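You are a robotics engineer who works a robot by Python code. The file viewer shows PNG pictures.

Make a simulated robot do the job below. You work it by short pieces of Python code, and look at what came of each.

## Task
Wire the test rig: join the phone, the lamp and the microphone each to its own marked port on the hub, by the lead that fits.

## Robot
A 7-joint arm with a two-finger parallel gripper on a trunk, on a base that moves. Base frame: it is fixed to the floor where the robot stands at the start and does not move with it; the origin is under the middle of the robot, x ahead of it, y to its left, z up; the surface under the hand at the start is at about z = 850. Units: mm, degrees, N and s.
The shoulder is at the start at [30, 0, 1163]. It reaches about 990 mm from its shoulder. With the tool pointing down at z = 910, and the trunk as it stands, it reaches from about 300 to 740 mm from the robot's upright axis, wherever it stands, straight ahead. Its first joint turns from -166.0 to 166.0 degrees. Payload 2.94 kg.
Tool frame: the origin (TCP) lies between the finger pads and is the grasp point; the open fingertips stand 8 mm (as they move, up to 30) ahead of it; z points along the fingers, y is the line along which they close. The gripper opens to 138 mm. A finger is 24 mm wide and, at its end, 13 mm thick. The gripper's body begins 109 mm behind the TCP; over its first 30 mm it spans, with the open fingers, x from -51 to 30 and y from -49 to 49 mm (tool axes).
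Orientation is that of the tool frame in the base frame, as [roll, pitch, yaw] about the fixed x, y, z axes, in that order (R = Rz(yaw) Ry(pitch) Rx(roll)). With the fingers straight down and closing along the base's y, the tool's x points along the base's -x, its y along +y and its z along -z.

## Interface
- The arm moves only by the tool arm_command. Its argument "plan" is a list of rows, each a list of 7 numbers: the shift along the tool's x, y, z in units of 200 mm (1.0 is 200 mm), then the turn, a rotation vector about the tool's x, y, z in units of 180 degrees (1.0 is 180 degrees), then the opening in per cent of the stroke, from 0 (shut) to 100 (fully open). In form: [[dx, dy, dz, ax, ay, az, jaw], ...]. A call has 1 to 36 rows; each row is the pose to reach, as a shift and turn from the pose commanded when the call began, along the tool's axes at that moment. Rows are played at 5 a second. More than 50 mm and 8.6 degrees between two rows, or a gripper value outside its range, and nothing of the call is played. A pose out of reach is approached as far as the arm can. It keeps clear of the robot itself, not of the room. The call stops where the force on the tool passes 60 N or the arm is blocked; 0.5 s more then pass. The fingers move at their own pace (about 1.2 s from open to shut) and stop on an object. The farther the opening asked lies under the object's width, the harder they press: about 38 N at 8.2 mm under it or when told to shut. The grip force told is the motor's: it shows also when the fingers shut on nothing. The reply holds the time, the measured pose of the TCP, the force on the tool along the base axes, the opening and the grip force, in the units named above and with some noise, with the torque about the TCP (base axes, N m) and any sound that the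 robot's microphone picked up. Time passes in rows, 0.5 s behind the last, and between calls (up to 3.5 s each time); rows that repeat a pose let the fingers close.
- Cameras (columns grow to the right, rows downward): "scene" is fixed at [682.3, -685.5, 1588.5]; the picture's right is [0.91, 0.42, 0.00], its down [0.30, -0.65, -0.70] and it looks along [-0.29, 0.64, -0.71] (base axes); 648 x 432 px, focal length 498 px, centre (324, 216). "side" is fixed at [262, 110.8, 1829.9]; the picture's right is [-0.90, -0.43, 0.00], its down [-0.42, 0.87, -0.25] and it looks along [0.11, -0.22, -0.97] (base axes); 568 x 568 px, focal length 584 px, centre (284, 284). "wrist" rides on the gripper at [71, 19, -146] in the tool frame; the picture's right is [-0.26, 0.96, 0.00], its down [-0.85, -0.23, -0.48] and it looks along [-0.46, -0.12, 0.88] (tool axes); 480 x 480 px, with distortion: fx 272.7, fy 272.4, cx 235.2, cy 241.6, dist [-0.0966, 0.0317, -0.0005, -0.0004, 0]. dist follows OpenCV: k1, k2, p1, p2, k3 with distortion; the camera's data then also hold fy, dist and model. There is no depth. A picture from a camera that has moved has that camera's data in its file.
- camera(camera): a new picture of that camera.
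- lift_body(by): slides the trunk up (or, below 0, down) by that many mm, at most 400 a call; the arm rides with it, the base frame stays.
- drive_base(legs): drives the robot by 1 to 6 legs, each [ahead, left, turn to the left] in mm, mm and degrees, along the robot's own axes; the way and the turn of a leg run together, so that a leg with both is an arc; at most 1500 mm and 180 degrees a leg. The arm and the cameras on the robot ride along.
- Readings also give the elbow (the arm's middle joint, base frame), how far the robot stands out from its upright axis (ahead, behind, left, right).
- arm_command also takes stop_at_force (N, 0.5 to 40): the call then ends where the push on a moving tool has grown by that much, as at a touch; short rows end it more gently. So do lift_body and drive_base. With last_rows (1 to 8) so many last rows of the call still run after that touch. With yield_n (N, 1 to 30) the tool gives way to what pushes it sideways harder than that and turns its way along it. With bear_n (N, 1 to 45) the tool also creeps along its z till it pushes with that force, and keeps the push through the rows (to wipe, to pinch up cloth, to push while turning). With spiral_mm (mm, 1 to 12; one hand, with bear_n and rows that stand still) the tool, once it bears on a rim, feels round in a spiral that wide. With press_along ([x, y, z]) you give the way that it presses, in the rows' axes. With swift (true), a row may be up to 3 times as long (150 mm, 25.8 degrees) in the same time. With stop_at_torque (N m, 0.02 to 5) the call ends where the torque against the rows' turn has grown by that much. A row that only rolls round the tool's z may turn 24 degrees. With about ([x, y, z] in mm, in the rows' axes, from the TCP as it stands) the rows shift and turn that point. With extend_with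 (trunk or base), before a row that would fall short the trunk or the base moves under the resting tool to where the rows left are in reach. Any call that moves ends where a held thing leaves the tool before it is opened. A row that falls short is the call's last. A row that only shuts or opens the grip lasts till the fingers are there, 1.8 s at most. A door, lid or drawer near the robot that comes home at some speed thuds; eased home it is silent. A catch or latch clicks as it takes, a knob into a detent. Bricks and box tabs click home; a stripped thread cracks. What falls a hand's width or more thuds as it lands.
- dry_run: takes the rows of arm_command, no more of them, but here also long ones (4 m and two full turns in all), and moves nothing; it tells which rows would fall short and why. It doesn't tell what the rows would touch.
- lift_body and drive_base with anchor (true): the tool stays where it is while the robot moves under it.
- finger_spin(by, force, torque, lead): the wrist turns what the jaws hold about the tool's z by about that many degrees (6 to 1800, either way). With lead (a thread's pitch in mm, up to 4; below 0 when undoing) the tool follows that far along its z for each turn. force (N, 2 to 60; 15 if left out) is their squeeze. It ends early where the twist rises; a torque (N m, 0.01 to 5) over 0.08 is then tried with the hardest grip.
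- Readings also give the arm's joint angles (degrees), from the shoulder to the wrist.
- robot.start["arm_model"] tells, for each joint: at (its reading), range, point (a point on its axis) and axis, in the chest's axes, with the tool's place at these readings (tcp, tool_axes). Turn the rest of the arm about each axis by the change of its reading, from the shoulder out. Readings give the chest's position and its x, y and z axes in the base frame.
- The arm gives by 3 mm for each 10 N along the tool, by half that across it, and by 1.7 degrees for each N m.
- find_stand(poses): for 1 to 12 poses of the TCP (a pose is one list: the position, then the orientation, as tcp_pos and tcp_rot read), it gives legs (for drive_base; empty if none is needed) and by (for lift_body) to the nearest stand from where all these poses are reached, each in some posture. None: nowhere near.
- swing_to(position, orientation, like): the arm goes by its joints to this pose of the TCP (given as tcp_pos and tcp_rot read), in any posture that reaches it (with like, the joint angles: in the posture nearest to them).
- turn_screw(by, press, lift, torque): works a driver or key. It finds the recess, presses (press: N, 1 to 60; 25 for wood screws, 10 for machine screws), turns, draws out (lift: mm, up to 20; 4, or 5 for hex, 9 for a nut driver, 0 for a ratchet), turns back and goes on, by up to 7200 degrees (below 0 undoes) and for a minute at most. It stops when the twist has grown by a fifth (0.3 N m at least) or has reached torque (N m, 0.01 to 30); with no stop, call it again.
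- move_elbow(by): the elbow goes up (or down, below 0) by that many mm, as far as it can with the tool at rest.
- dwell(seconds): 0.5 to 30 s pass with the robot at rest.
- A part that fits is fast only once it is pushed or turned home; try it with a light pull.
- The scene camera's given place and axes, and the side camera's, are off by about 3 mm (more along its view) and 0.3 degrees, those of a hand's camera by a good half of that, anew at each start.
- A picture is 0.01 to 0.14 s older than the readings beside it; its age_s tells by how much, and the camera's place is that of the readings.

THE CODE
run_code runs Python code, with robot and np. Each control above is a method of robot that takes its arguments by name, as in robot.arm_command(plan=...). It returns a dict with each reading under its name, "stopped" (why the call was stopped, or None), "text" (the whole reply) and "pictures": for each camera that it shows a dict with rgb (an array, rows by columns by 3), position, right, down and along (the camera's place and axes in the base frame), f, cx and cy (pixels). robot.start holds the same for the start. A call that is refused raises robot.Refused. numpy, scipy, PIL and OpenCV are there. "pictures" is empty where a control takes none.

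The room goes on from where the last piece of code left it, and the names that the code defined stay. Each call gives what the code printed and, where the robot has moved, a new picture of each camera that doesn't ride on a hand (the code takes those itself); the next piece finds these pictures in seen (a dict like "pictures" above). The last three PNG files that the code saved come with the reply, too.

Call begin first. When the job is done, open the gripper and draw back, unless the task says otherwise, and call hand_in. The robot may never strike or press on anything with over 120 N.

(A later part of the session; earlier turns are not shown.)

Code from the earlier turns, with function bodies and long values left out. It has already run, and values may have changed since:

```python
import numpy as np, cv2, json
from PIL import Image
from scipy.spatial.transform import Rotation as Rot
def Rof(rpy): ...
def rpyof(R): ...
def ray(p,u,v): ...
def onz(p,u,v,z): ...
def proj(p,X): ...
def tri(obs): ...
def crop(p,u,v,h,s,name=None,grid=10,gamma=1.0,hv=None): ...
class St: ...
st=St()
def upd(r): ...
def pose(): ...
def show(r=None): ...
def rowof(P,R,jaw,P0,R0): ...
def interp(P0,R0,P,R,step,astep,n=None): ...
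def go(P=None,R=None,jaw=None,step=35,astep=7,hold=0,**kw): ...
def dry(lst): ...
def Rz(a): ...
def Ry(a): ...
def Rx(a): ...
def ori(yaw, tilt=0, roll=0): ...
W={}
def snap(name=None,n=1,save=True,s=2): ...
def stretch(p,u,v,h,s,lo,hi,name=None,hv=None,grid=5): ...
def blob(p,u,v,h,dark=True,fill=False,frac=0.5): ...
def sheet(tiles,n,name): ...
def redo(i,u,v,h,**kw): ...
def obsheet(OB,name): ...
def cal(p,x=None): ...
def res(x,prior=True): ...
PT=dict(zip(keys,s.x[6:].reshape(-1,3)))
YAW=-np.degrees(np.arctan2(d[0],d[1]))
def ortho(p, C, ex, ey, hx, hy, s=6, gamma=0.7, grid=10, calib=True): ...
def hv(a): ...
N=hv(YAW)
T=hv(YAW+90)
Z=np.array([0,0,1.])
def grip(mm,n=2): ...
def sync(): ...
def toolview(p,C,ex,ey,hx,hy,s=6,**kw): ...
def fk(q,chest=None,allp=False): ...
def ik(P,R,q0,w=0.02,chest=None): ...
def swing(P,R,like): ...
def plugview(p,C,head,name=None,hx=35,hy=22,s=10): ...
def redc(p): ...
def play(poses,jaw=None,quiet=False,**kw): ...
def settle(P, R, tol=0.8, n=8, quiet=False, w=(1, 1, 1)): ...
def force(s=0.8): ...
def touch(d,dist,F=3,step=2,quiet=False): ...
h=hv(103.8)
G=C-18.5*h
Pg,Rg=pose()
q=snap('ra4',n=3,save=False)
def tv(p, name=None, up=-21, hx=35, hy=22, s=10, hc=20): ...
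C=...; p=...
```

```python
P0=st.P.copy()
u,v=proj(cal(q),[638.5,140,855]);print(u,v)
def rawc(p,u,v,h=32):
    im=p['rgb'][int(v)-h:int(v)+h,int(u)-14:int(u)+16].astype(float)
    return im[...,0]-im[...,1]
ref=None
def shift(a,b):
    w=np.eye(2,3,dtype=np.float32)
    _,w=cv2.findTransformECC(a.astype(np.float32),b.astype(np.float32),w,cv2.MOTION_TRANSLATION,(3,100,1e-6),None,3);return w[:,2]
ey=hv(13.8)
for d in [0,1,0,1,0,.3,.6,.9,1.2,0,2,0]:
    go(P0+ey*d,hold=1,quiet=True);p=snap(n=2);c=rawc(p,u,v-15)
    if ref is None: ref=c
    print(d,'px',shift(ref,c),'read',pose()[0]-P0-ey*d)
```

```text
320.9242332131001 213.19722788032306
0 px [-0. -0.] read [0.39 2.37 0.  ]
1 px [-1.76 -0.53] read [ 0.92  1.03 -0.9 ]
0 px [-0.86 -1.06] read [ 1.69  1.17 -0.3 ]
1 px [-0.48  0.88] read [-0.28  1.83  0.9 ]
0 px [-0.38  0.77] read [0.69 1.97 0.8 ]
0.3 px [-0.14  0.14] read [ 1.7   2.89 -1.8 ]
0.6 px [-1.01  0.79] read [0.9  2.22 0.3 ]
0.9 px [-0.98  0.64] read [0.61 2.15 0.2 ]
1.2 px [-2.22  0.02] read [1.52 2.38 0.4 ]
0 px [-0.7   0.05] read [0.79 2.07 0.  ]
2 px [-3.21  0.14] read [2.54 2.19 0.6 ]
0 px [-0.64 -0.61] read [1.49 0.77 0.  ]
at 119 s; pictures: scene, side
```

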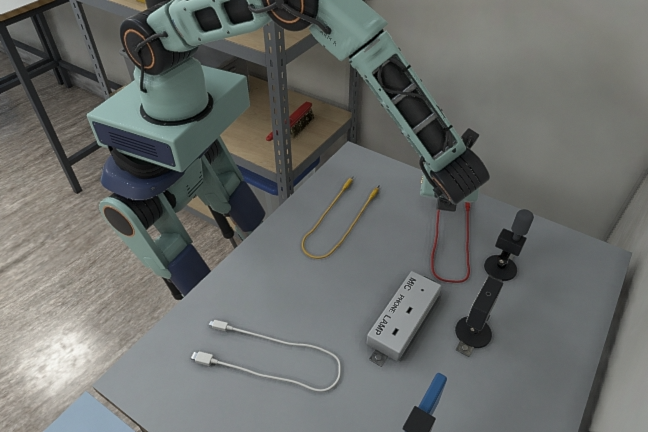

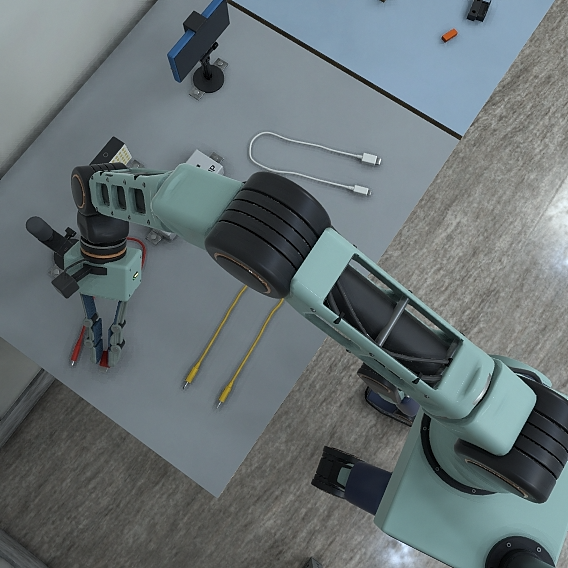

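```python
MP=np.mean([p['R'].T@(p['position']-p['P']) for p in W.values()],0)
MR=Rot.from_matrix([p['R'].T@np.stack([p['right'],p['down'],p['along']],1) for p in W.values()]).mean().as_matrix()
print(MP)
def toolcam(p):
    q=dict(p);q['position']=MP.copy();q['right'],q['down'],q['along']=MR.T;return q
def toolview(p,C,ex,ey,hx,hy,s=6,**kw):
    return ortho(toolcam(p),np.array(C,float),np.array(ex,float),np.array(ey,float),hx,hy,s,**kw)
A45=np.array([1,0,1])/2**.5;U45=np.array([1,0,-1])/2**.5;L45=np.cross(U45,A45)
sheet([tv(W['ra4']),tv(W['ra4'],up=-22.75)],1,'b.png')
st.P=st.P+np.array([0.8,1.9,0])
go([575,60,980],ori(-65,-20),step=20,astep=5,quiet=True)
go([570,-60,1000],ori(-40,15),step=20,astep=5,quiet=True)
go([575,-170,985],ori(YAW,45),step=20,astep=5,hold=2)
p=snap('ra5',n=2)
```

```text
[  71.15   19.9  -144.92]
t 125.8 pos [575.4, -169.7, 985.8] rot [-179.5, 44.9, 171.2] F [-1.0, 0.2, 0.1] T [-0.01, 0.0, -0.04] w 17.4 g 37.9 stop None q [25.5, 25.9, 4.7, 126.3, -23.0, -17.6, 11.8]
    ['mean force: [-0.01, 0.05, -0.6]', "joints allow a turn about the tool's z of: [310.0, -290.0]"]
at 126 s; pictures: scene, side, b.png, ra5.png
```

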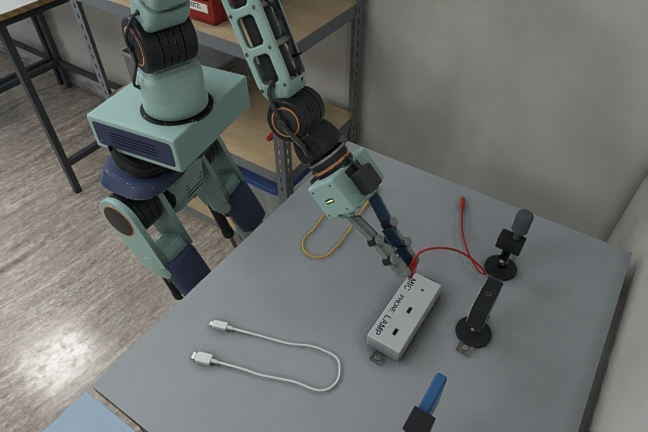

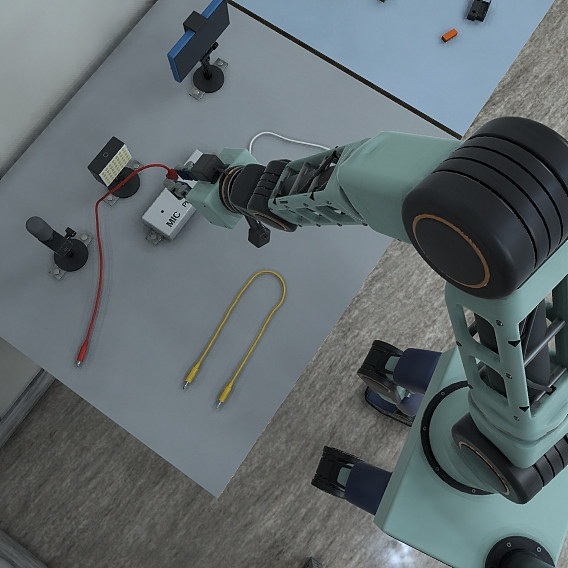

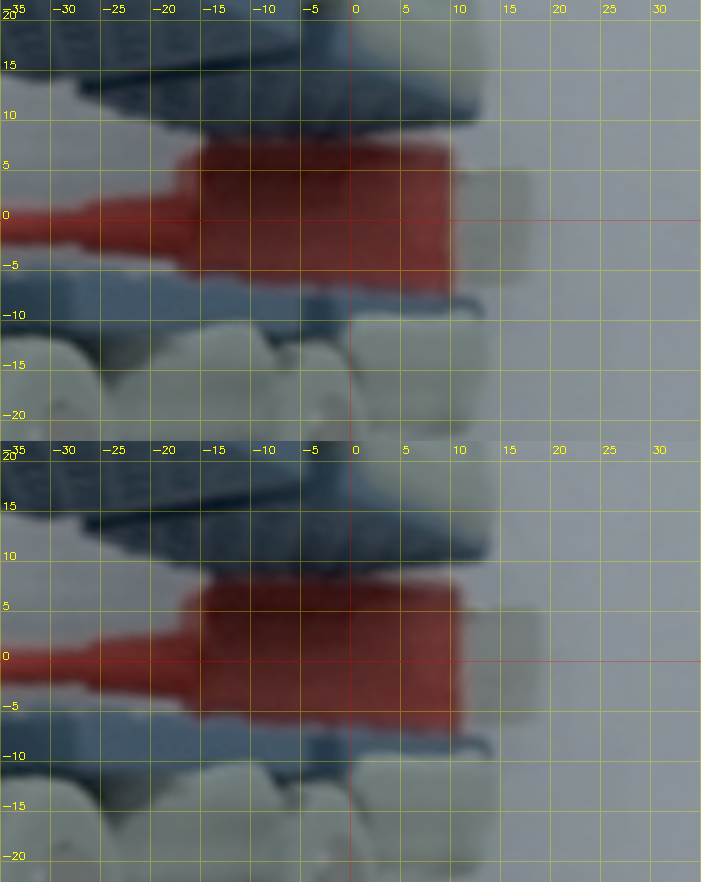

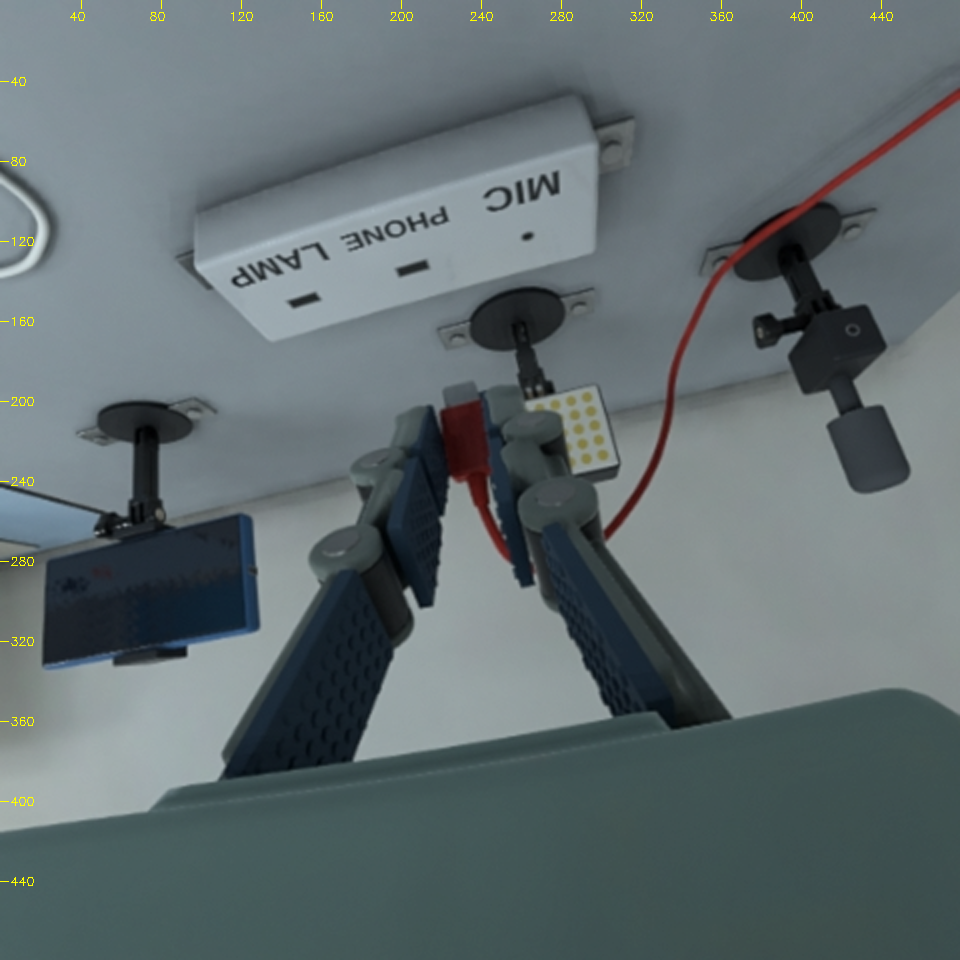

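```python
class Plug: pass
def mkplug(Rg,tip_h,lat,axis_u):
    pl=Plug();u=Rg.T@Z;u[1]=0;u/=np.linalg.norm(u)
    a=np.array([-u[2],0,u[0]]) 
    if a[2]<0:a=-a
    pl.a,pl.u,pl.l=a,u,np.cross(u,a)
    pl.tip=A45*tip_h+U45*axis_u+L45*lat
    return pl
def toolpose(pl,tip,a,u):
    R=np.stack([a,np.cross(u,a),u],1)@np.stack([pl.a,pl.l,pl.u],1).T
    return np.array(tip)-R@pl.tip,R
def tipnow(pl):
    P,R=pose();return P+R@pl.tip
pl=mkplug(Rg,38.7,-0.5,-25)
PT['hl'][2]=PT['hp'][2]=PT['hm'][2]=880.6
P,R=toolpose(pl,PT['hl']+Z*30,-Z,-N);print(P,rpyof(R))
go(P,R,step=15,quiet=True)
P,R=toolpose(pl,PT['hl']+Z*6,-Z,-N)
settle(P,R,tol=1.5)
def over(p,pl,S,name=None,h=32,s=14,pts=None):
    # red: socket by the map; green: tip by the model
    q=cal(toolcam(p));ut=proj(q,pl.tip);us=proj(cal(p),S)
    c=np.round(ut);im=crop(p,*c,h,s,None,5,.7)
    for uv,col in ((ut,(0,255,0)),(us,(255,0,0))):
        x,y=(uv-c+h+.5)*s;cv2.drawMarker(im,(int(x),int(y)),col,0,14,1)
    if name: Image.fromarray(im).save(name)
    return im
p=snap('ra6',n=3,save=False);over(p,pl,PT['hl'],'a.png')
def sockvec(p,pl,uv,tipplane,nrm):
    # where the socket (pixel uv) lies from the tip, in base axes, if it is tipplane ahead of the tip along the plug
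    o,d=ray(cal(toolcam(p)),*uv);X0=pl.tip+pl.a*tipplane
    X=o+d*((X0-o)@pl.a)/(d@pl.a);return p['R']@(X-pl.tip)
print(tipnow(pl)-PT['hl'])
```

```text
[ 577.36 -233.47  949.12] [180.    45.4  171.09]
t 133.1 pos [577.5, -233.1, 924.8] rot [-179.8, 45.3, 171.4] F [-0.4, 0.9, -0.3] T [0.0, -0.03, 0.01] w 17.4 g 37.9 stop None q [34.9, 37.5, 5.9, 120.4, -32.1, -23.8, 11.8]
    ["joints allow a turn about the tool's z of: [310.0, -280.0]"]
[0.07 0.36 5.63]
at 133 s; pictures: scene, side, a.png
```

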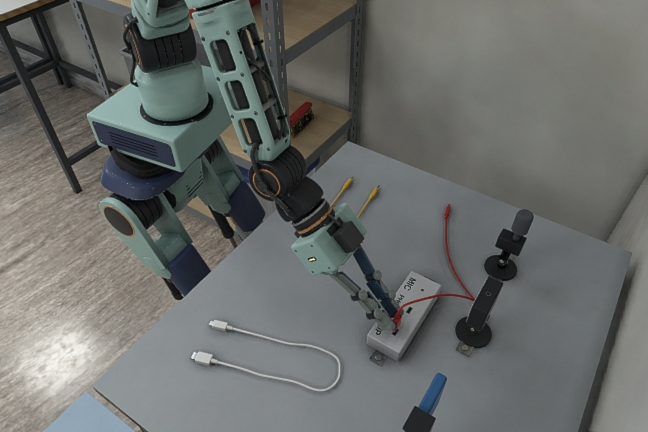

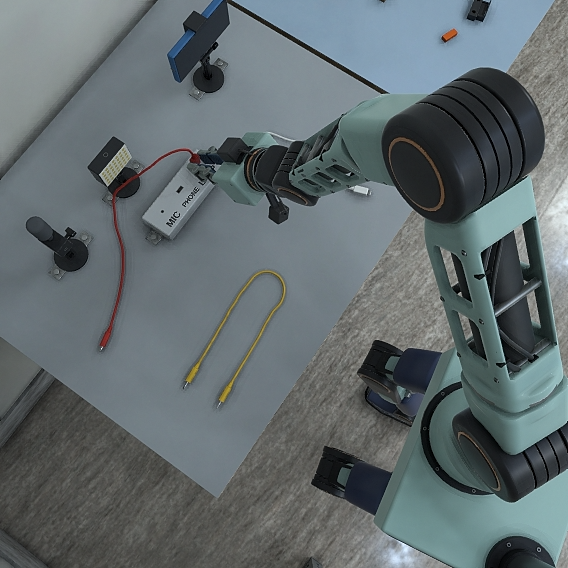

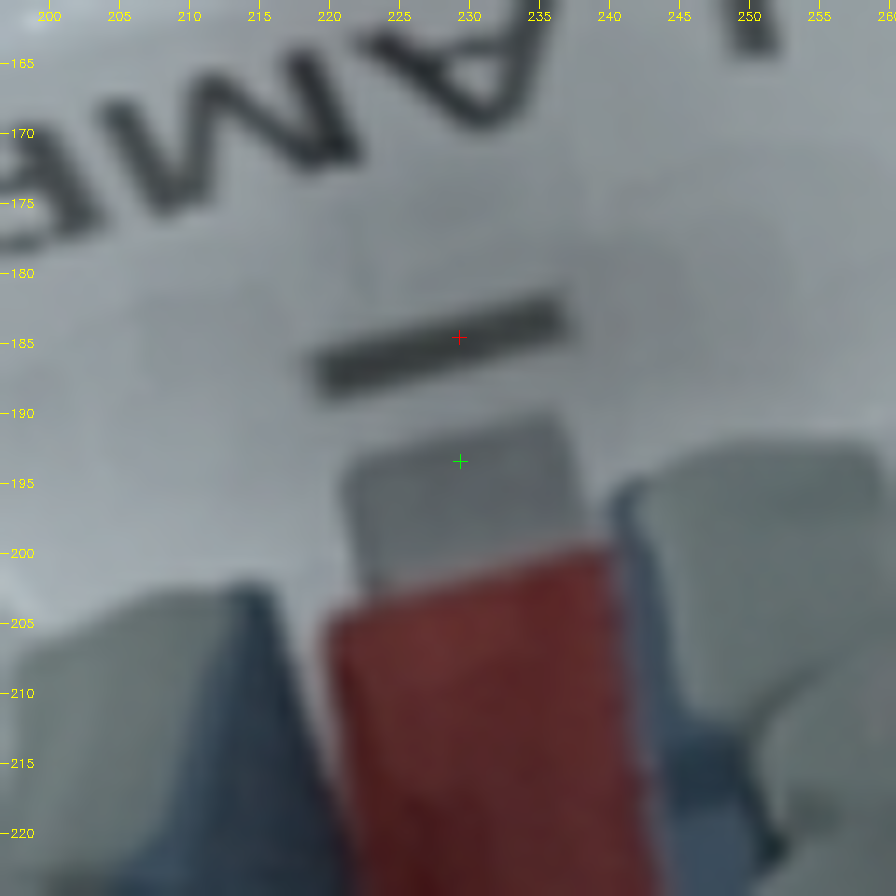

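```python
def TF(v): return np.array([v@N,v@T,v[2]])
c,_=blob(p,228,185.2,14,frac=.6);print(c)
for hgt in (5,6,7): print(hgt,TF(sockvec(p,pl,c,hgt,Z)))
v=sockvec(p,pl,c,6,Z);v[2]=0
go(st.P+v*0.7-Z*2,hold=1,quiet=True)
p=snap('ra7',n=3,save=False);i1=over(p,pl,PT['hl'],s=9)
touch(-Z,12,3,step=1.5)
print(force(),TF(tipnow(pl)-PT['hl']))
p=snap('ra8',n=3,save=False);i2=over(p,pl,PT['hl'],s=9)
sheet([i1,i2],2,'a.png')
```

```text
[227.95 185.36]
5 [-2.98  0.42 -5.  ]
6 [-1.15  0.22 -6.  ]
7 [ 0.68  0.01 -7.  ]
touch [576.2, -234.2, 916.6] [1.0, 0.5, -0.2] []
[ 1.93 -0.21 -0.4 ] [-0.95 -0.79 -2.39]
at 139 s; pictures: scene, side, a.png
```

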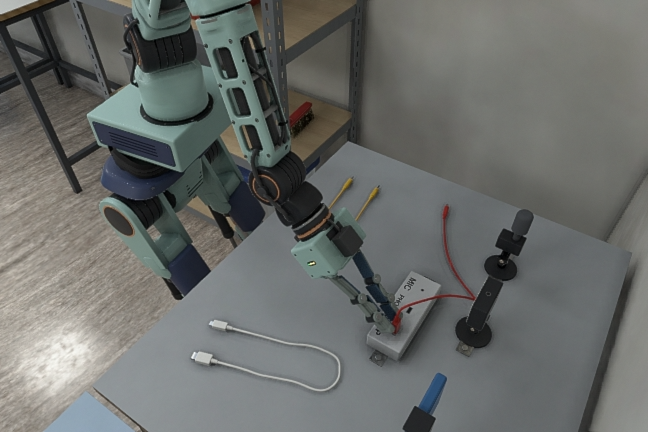

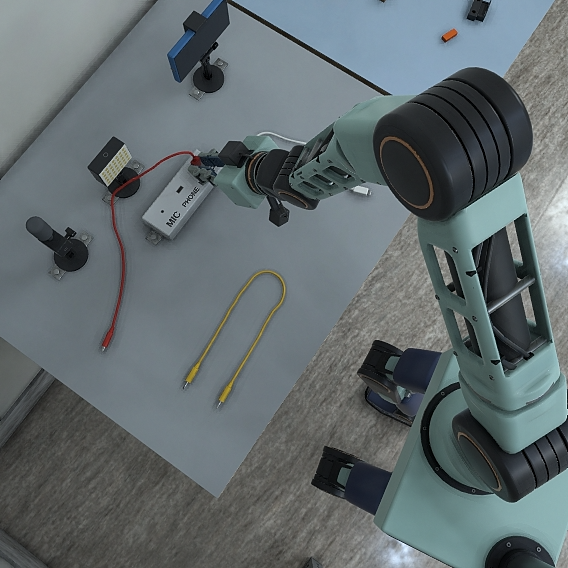

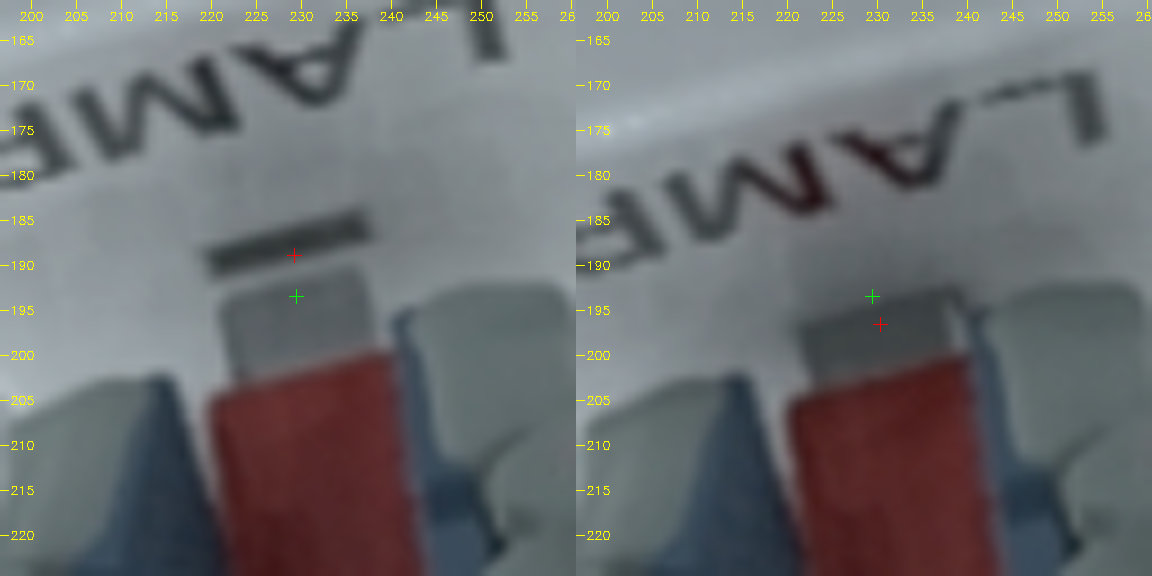

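```python
def extra(r): return [l for l in r['text'].split('\n') if not l.split(':')[0] in ('t','tcp_pos','tcp_rot','force','ft_torque','width','grasp_force','joint angles','elbow','trunk travel left (down, up)','robot x, y, heading','stands out','chest position','chest axes','mean force',"joints allow a turn about the tool's z of")]
def push(pl,S,d,n,step=1.2,Fmax=18,k=0.15):
    d=np.array(d,float)
    for i in range(n):
        F=np.array(st.r.get('mean force',st.r['force']));Fl=F-d*(F@d)
        r=go(st.P+d*step+np.clip(k*Fl,-.6,.6),hold=4,quiet=True)
        F=np.array(r.get('mean force',r['force']))
        print('depth %.1f'%((tipnow(pl)-S)@d),'off',TF(tipnow(pl)-S),'F',TF(F),'w',r['width'],extra(r))
        if -F@d>Fmax or r['stopped']: break
push(pl,PT['hl'],-Z,4,Fmax=10)
p=snap('ra9',n=3,save=False);over(p,pl,PT['hl'],'a.png')
```

```text
depth 2.4 off [-0.91 -0.82 -2.44] F [0.58 0.05 0.59] w 17.4 []
depth 2.4 off [-0.88 -0.79 -2.45] F [-0.48 -0.04  3.94] w 17.4 []
depth 2.6 off [-0.91 -0.8  -2.6 ] F [-0.85  0.43  5.56] w 17.4 []
depth 3.1 off [-1.83 -0.43 -3.06] F [-0.53  0.03  6.1 ] w 17.4 []
at 144 s; pictures: scene, side, a.png
```

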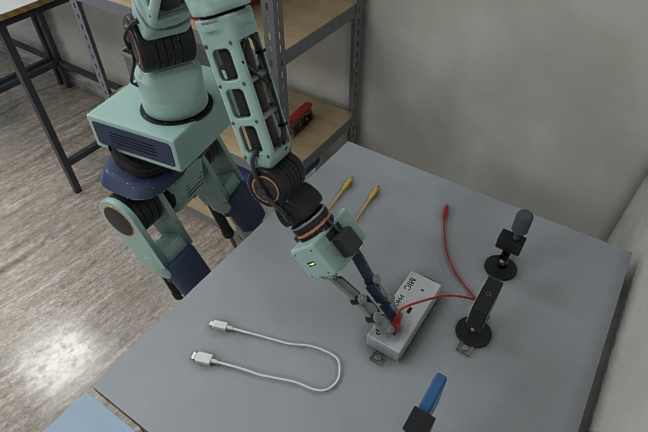

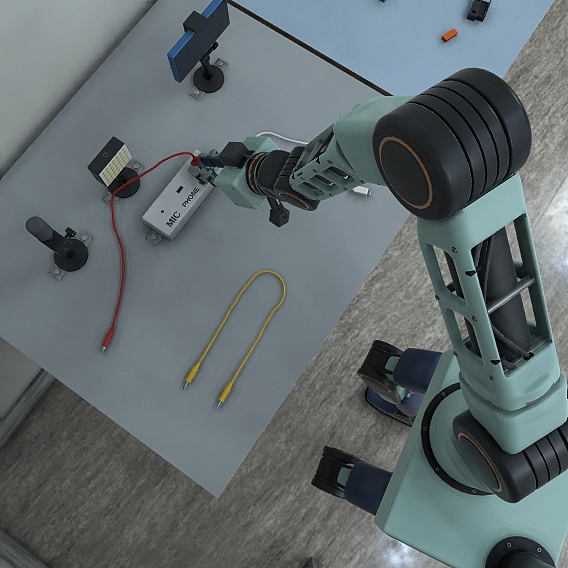

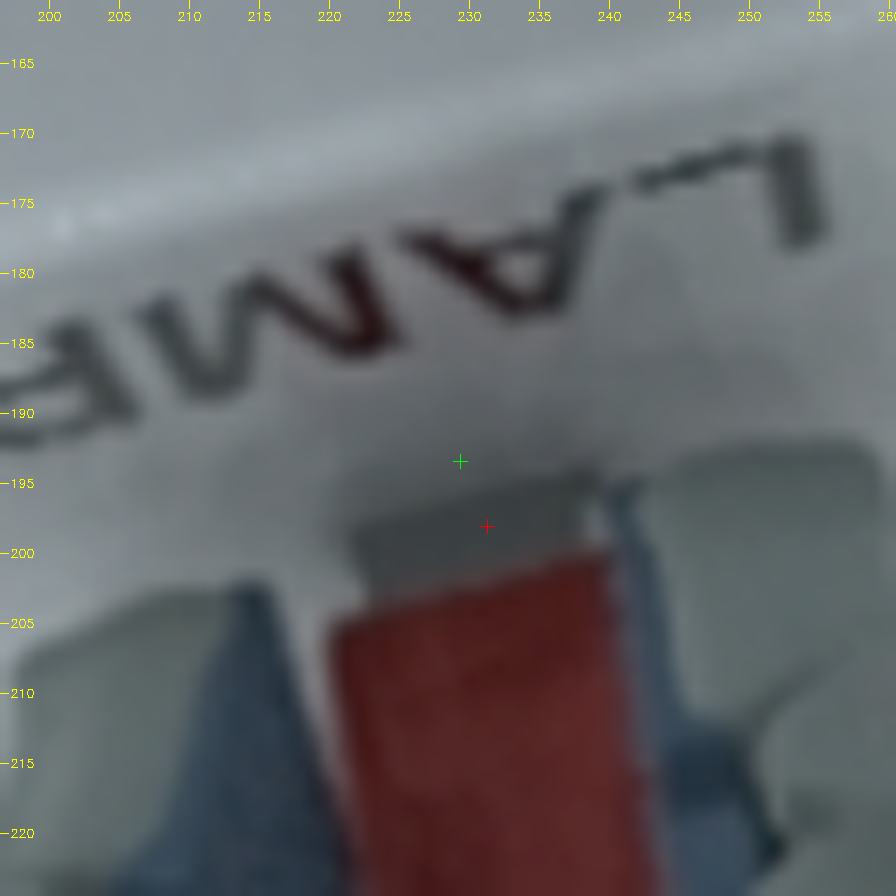

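```python
push(pl,PT['hl'],-Z,5,Fmax=14)
p=snap('ra10',n=3,save=False);over(p,pl,PT['hl'],'a.png')
```

```text
depth 3.3 off [-1.87 -0.42 -3.31] F [ 0.19 -0.67  6.84] w 17.4 []
depth 4.7 off [-0.02  0.37 -4.72] F [-1.27 -0.02  8.67] w 17.4 []
depth 5.2 off [-0.09  0.48 -5.18] F [-0.79 -0.61 10.32] w 17.4 []
depth 6.2 off [-1.02 -0.4  -6.16] F [-0.62 -0.14  7.64] w 17.4 []
depth 9.2 off [-0.82  0.23 -9.16] F [-0.83  0.46  8.19] w 17.4 ['heard: snap']
at 149 s; pictures: scene, side, a.png
```

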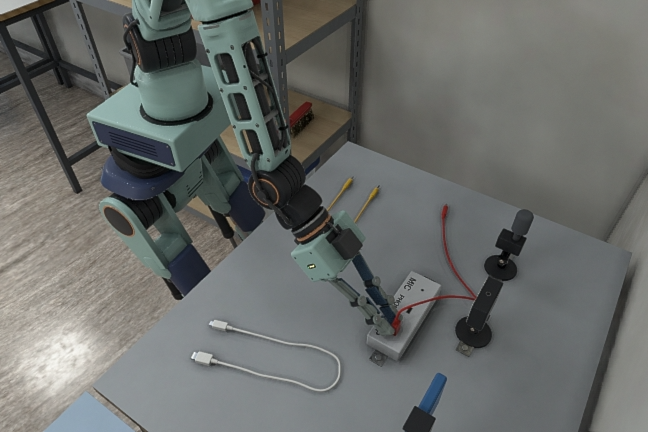

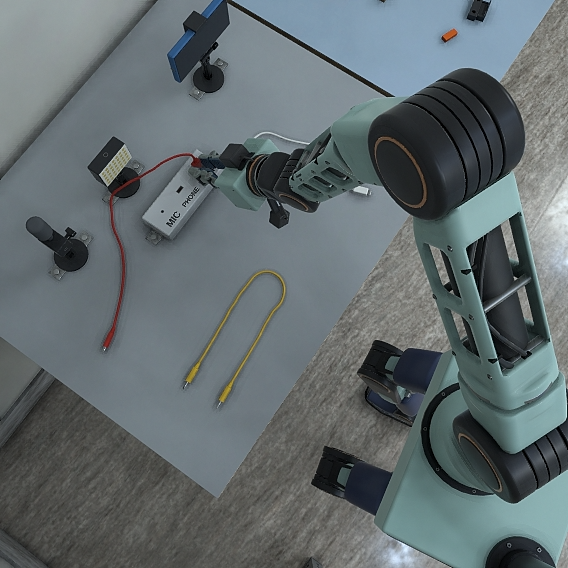

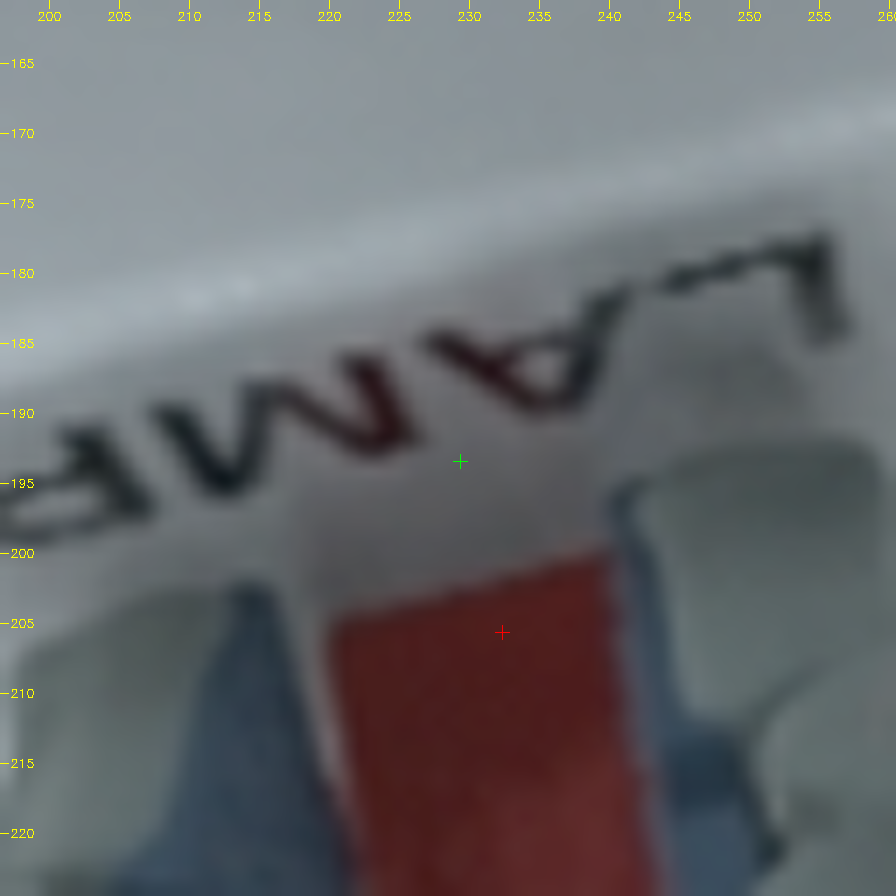

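```python
push(pl,PT['hl'],-Z,3,step=.9,Fmax=13)
def unload(pl,S,d,Ft=-2.0,n=10):
    d=np.array(d,float)
    for i in range(n):
        F=np.array(st.r.get('mean force',st.r['force']));Fa=-F@d;Fl=F-d*(F@d)
        if Fa<Ft+1: break
        s=float(np.clip((Fa-Ft)*0.18,0.7,2))
        r=go(st.P-d*s+np.clip(0.12*Fl,-.5,.5),hold=4,quiet=True)
        F=np.array(r.get('mean force',r['force']))
        print('  back: depth %.1f'%((tipnow(pl)-S)@d),'F',TF(F),extra(r))
unload(pl,PT['hl'],-Z)
```

```text
depth 9.1 off [-0.72  0.17 -9.06] F [-2.29 -0.17  8.03] w 17.4 []
depth 9.1 off [-0.68  0.33 -9.07] F [-1.78  0.3   8.88] w 17.4 []
depth 9.1 off [-0.66  0.24 -9.08] F [-0.83 -0.31 10.68] w 17.4 []
  back: depth 9.2 F [1.26 0.13 6.99] []
  back: depth 9.1 F [3.31 0.58 4.97] []
  back: depth 9.2 F [ 2.48 -0.08  3.48] []
  back: depth 9.1 F [ 3.14 -0.41  1.82] []
  back: depth 9.1 F [ 3.01 -0.67  1.71] []
  back: depth 9.1 F [ 1.04 -0.13  0.61] []
  back: depth 9.1 F [ 2.25 -1.25 -1.79] []
at 160 s; pictures: scene, side
```

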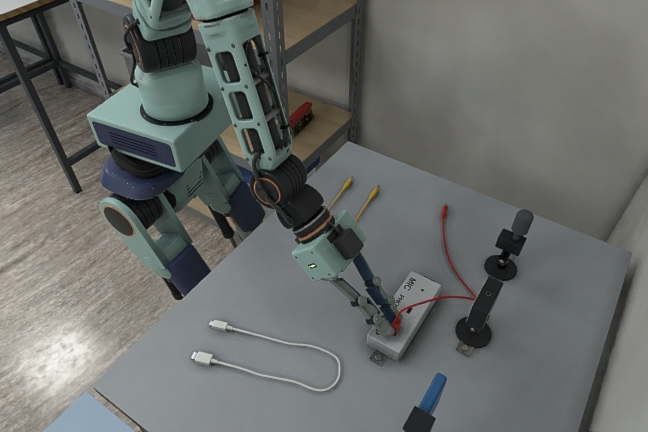

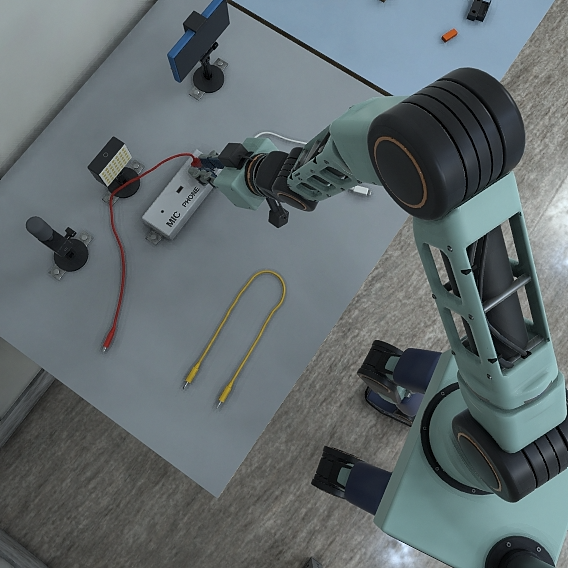

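```python
grip(30);show()
go(st.P-st.R[:,2]*15,step=5,quiet=True)
go(st.P-st.R[:,2]*25,step=12,hold=1)
p=snap('ra11',n=3)
crop(p,240,225,60,8,'a.png',10,.7)
```

```text
t 161.2 pos [575.9, -232.0, 911.8] rot [-179.7, 45.5, 171.4] F [0.0, -0.3, -0.1] T [0.01, -0.02, 0.01] w 30.0 g 0.1 stop None q [33.6, 39.6, 4.5, 120.3, -30.2, -26.0, 10.1]
    ['mean force: [0.58, -0.34, -0.33]', "joints allow a turn about the tool's z of: [310.0, -280.0]"]
t 163.4 pos [548.3, -229.3, 937.9] rot [-179.7, 45.5, 171.4] F [0.3, 0.3, -0.4] T [0.01, 0.01, 0.0] w 30.0 g 0.0 stop None q [36.5, 33.6, 5.8, 125.7, -33.0, -25.4, 11.6]
    ["joints allow a turn about the tool's z of: [310.0, -280.0]"]
at 163 s; pictures: scene, side, ra11.png, a.png
```

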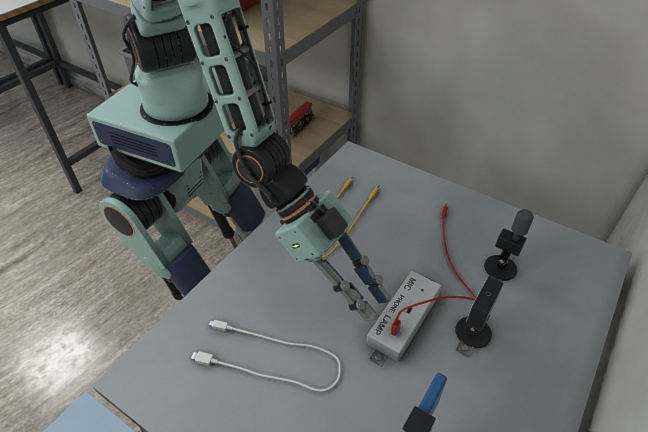

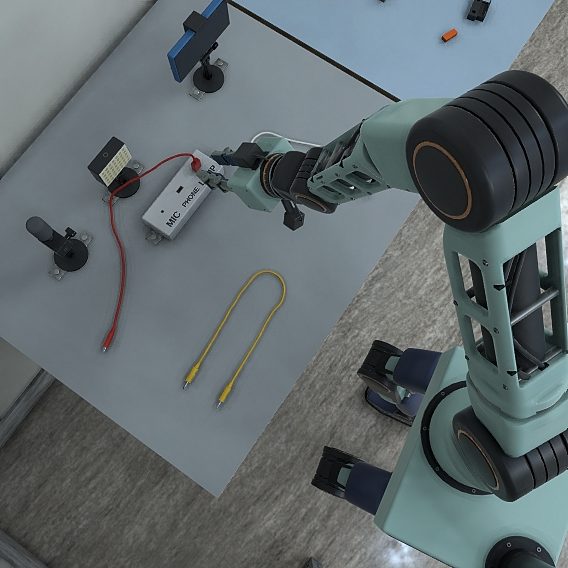

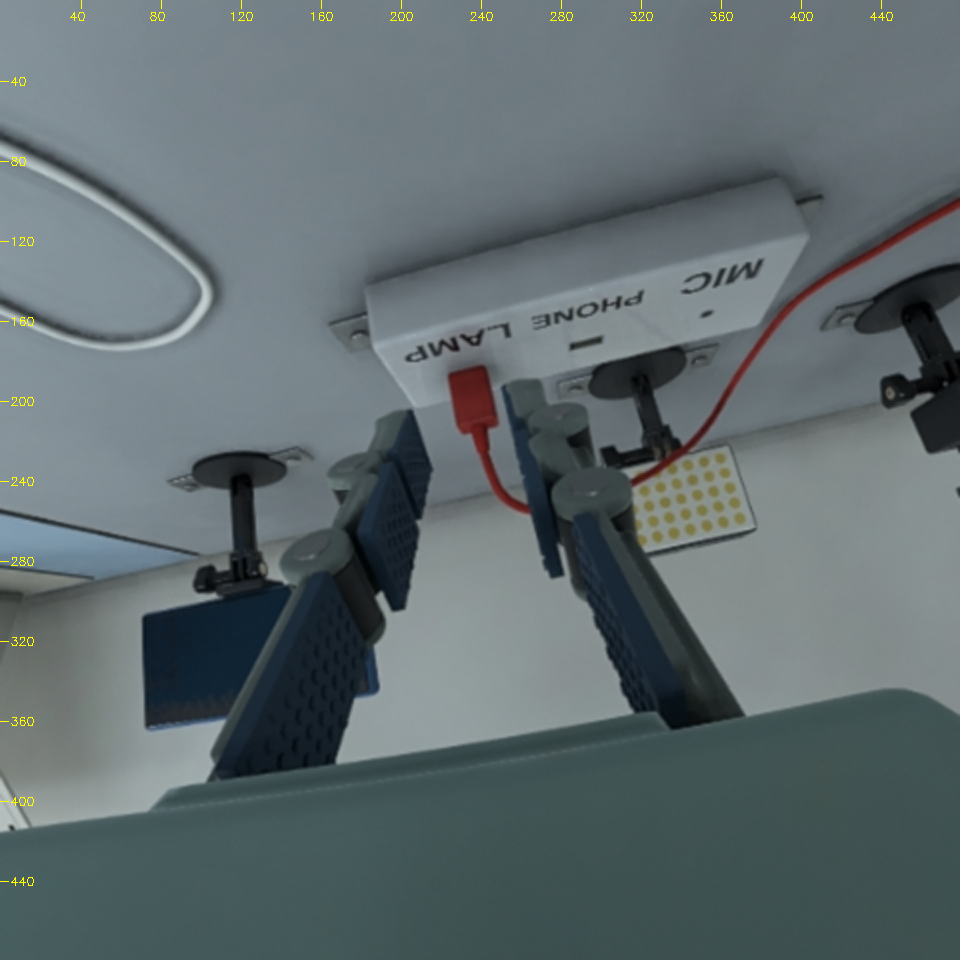

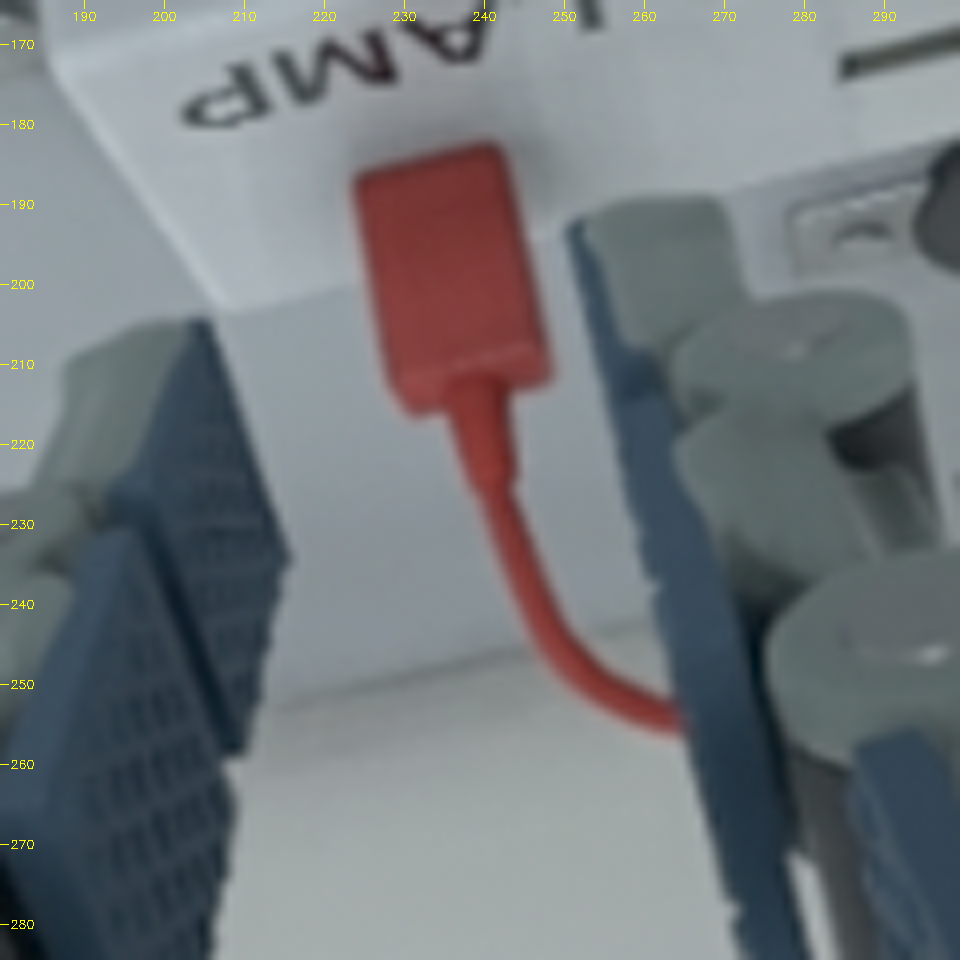

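```python
go([500,-240,1030],ori(YAW,40),quiet=True)
go([440,-320,1030],ori(0,0),quiet=True);show()
go([375,-390,960],ori(10,-45),quiet=True)
go([358,-393,915],ori(10,-45),hold=2)
p=snap('wa1',n=3)
sheet([plugview(W[w],[336.2,-397.3,858],190) for w in ('w2','wa1')],1,'a.png')
```

```text
t 167.4 pos [438.1, -319.2, 1030.0] rot [-180.0, 0.1, 179.9] F [0.7, 0.2, -0.1] T [0.03, -0.04, -0.01] w 30.0 g 0.1 stop None q [19.5, 31.2, -25.3, 93.4, -164.9, -58.6, 130.6]
    ["joints allow a turn about the tool's z of: [250.0, -180.0]"]
t 169.9 pos [357.9, -391.4, 914.3] rot [-179.5, -45.0, -170.3] F [0.5, 1.3, -0.6] T [-0.02, -0.03, -0.02] w 30.0 g 0.1 stop None q [6.0, 79.5, -62.2, 66.3, -155.4, -85.2, 114.5]
    ['mean force: [-0.58, -0.3, -0.5]', "joints allow a turn about the tool's z of: [70.0, -290.0]"]
at 170 s; pictures: scene, side, wa1.png, a.png
```

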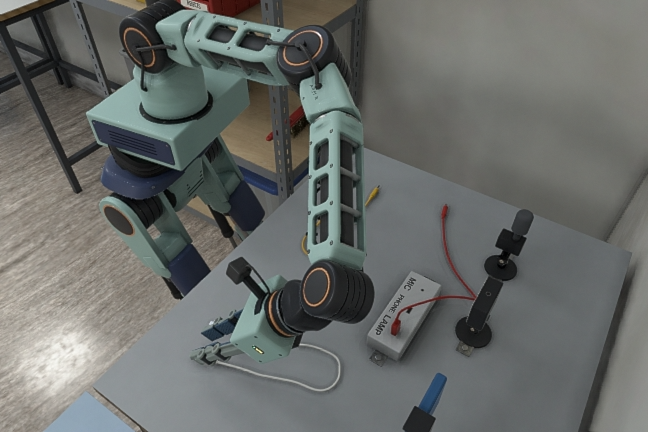

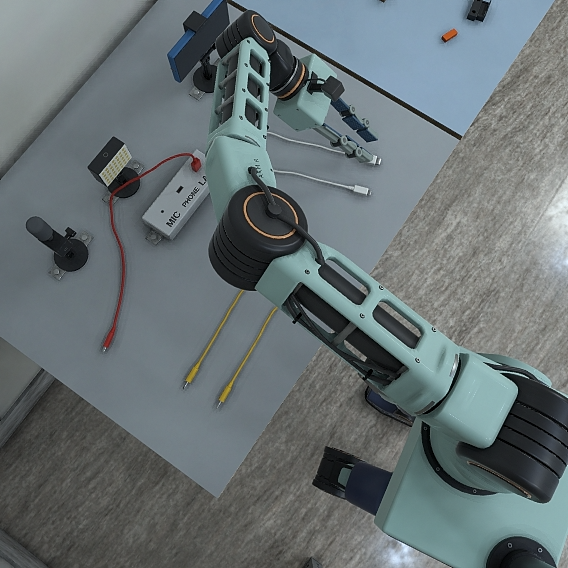

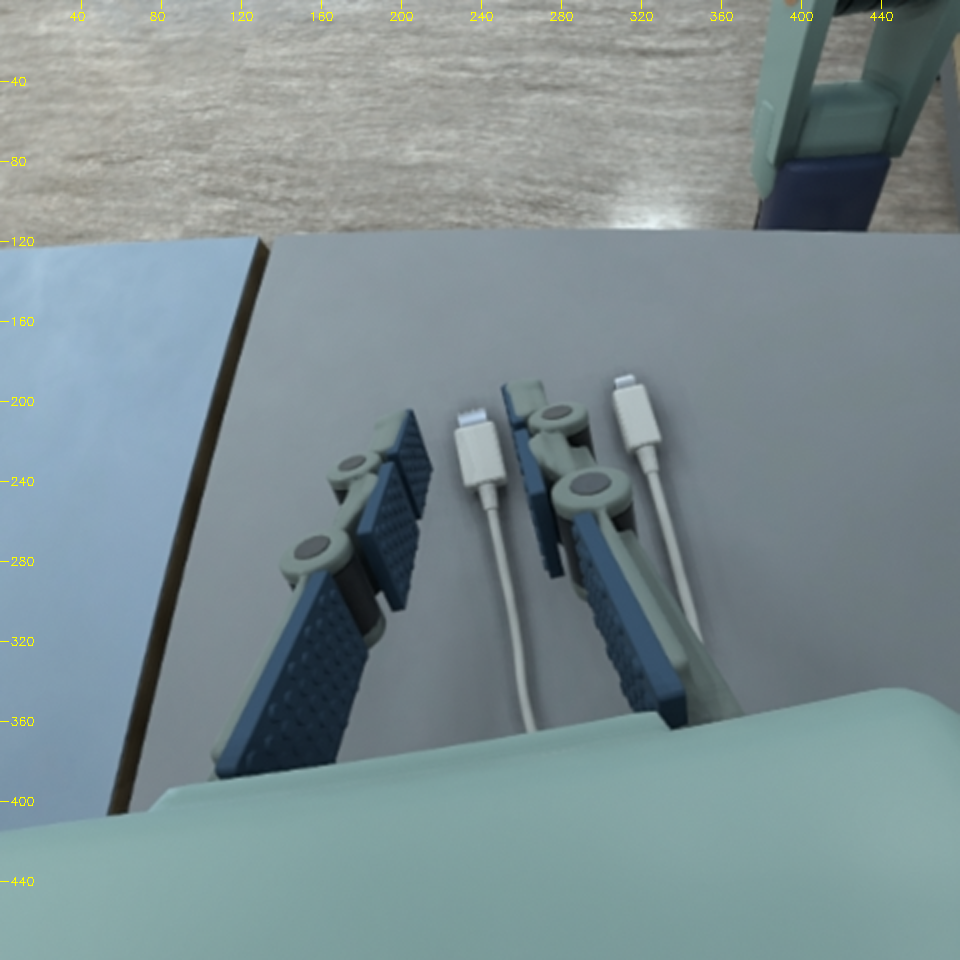

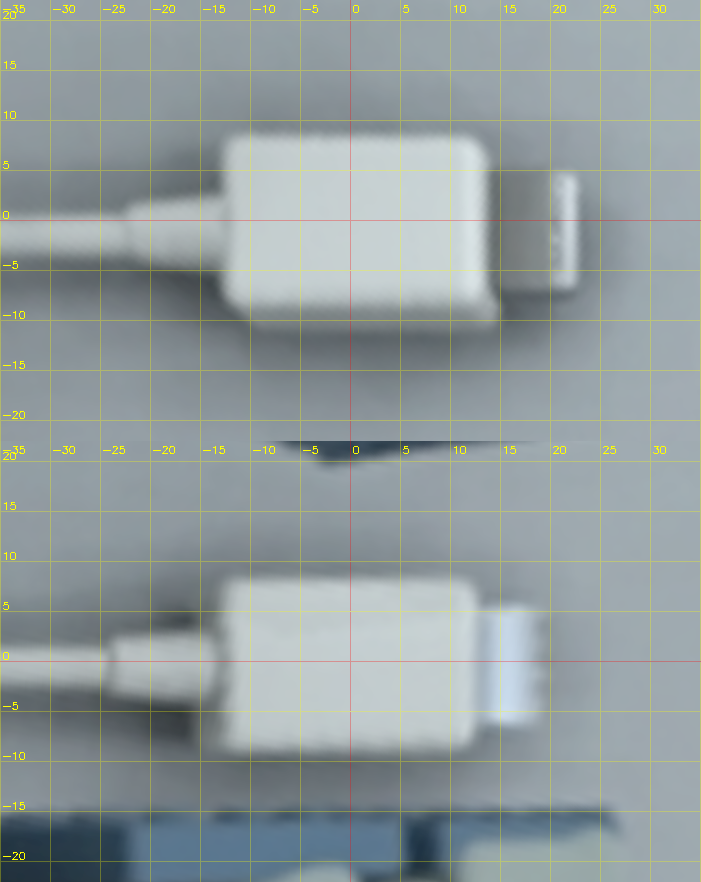

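```python
go([380,-370,1000],ori(10,-35),quiet=True)
go([400,-330,1130],ori(5,-10),quiet=True)
swing([400,-330,1130],ori(5,-10),[30,25,-10,90,0,70,-40])
go([375,-385,980],ori(10,-45),quiet=True)
def approach(C,head,back,opening,tilt=45):
    grip(opening)
    h=hv(head);G=np.array(C,float)-back*h
    go([G[0],G[1],910],ori(head-180,-tilt),quiet=True)
    settle([G[0],G[1],886],ori(head-180,-tilt),tol=1.3)
    touch(-Z,12,2)
approach([336.3,-397.2,0],190,19,28)
p=snap('wa2',n=3,save=False)
tv(p,hc=18); Image.fromarray(tv(p)).save('a.png')
```

```text
Traceback (most recent call last):
  File "code37", line 4, in <module>
    swing([400,-330,1130],ori(5,-10),[30,25,-10,90,0,70,-40])
    ~~~~~^^^^^^^^^^^^^^^^^^^^^^^^^^^^^^^^^^^^^^^^^^^^^^^^^^^^
  File "code22", line 6, in swing
    r=upd(robot.swing_to(position=list(map(float,P)),orientation=list(map(float,rpyof(R))),like=list(map(float,q))));sync();show()
          ~~~~~~~~~~~~~~^^^^^^^^^^^^^^^^^^^^^^^^^^^^^^^^^^^^^^^^^^^^^^^^^^^^^^^^^^^^^^^^^^^^^^^^^^^^^^^^^^^^^^^^^^^
Refused: it found no way there; nothing moved
at 172 s; pictures: scene, side
```

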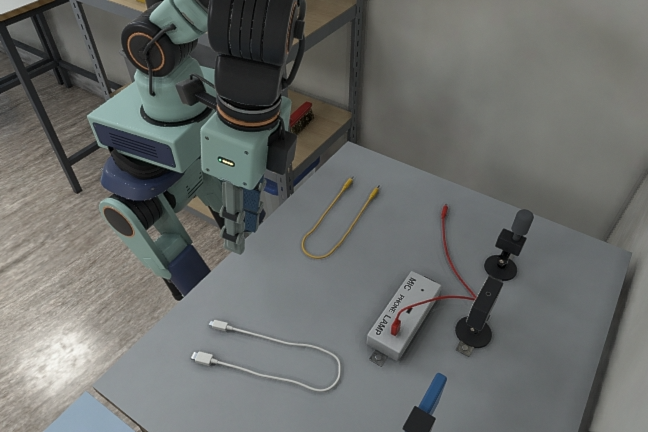

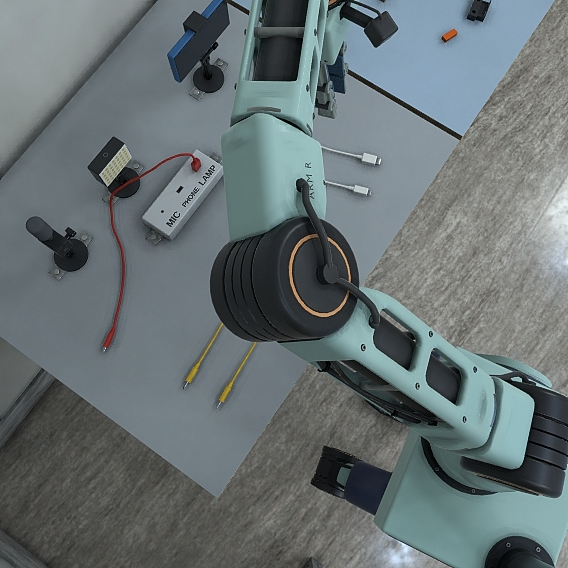

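```python
go([470,-280,1110],ori(-20,25))
swing([450,-280,1120],ori(-20,10),[30,25,-5,100,0,45,-10])
go([400,-340,1060],ori(5,-20),quiet=True)
go([375,-385,980],ori(10,-45))
def approach(C,head,back,opening,tilt=45):
    grip(opening)
    h=hv(head);G=np.array(C,float)-back*h
    go([G[0],G[1],910],ori(head-180,-tilt),quiet=True)
    settle([G[0],G[1],886],ori(head-180,-tilt),tol=1.3)
    touch(-Z,12,2)
approach([336.3,-397.2,0],190,19,28)
p=snap('wa2',n=3,save=False)
Image.fromarray(tv(p)).save('a.png')
```

```text
t 174.0 pos [468.3, -278.8, 1111.0] rot [179.9, 25.0, 160.3] F [-0.3, -0.5, -0.5] T [-0.04, -0.01, 0.02] w 30.0 g 0.0 stop None q [-29.5, 43.4, -92.0, 112.1, -111.3, -63.4, 113.9]
    ["joints allow a turn about the tool's z of: [60.0, -320.0]"]
t 178.3 pos [450.3, -280.2, 1119.9] rot [-179.8, 10.1, 160.2] F [-0.3, 0.3, 0.6] T [0.0, -0.01, 0.01] w 30.0 g 0.1 stop None q [30.9, 15.0, -4.9, 99.7, 4.7, 55.7, -18.0]
t 181.4 pos [372.1, -383.9, 979.0] rot [179.5, -45.3, -169.7] F [0.2, -0.1, 0.5] T [0.02, -0.02, 0.02] w 30.0 g 0.0 stop None q [28.2, 58.4, -10.1, 63.7, -22.0, 92.3, -40.1]
    ["joints allow a turn about the tool's z of: [250.0, -150.0]"]
t 185.1 pos [354.7, -392.9, 885.4] rot [-179.8, -44.8, -170.2] F [-0.1, -0.3, 0.3] T [0.02, 0.02, -0.01] w 27.5 g 0.0 stop None q [30.3, 65.5, -8.7, 66.1, -22.9, 82.8, -36.1]
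    ["joints allow a turn about the tool's z of: [250.0, -150.0]"]
touch [355.9, -393.9, 878.9] [0.5, -0.2, 0.8] []
at 187 s; pictures: scene, side, a.png
```

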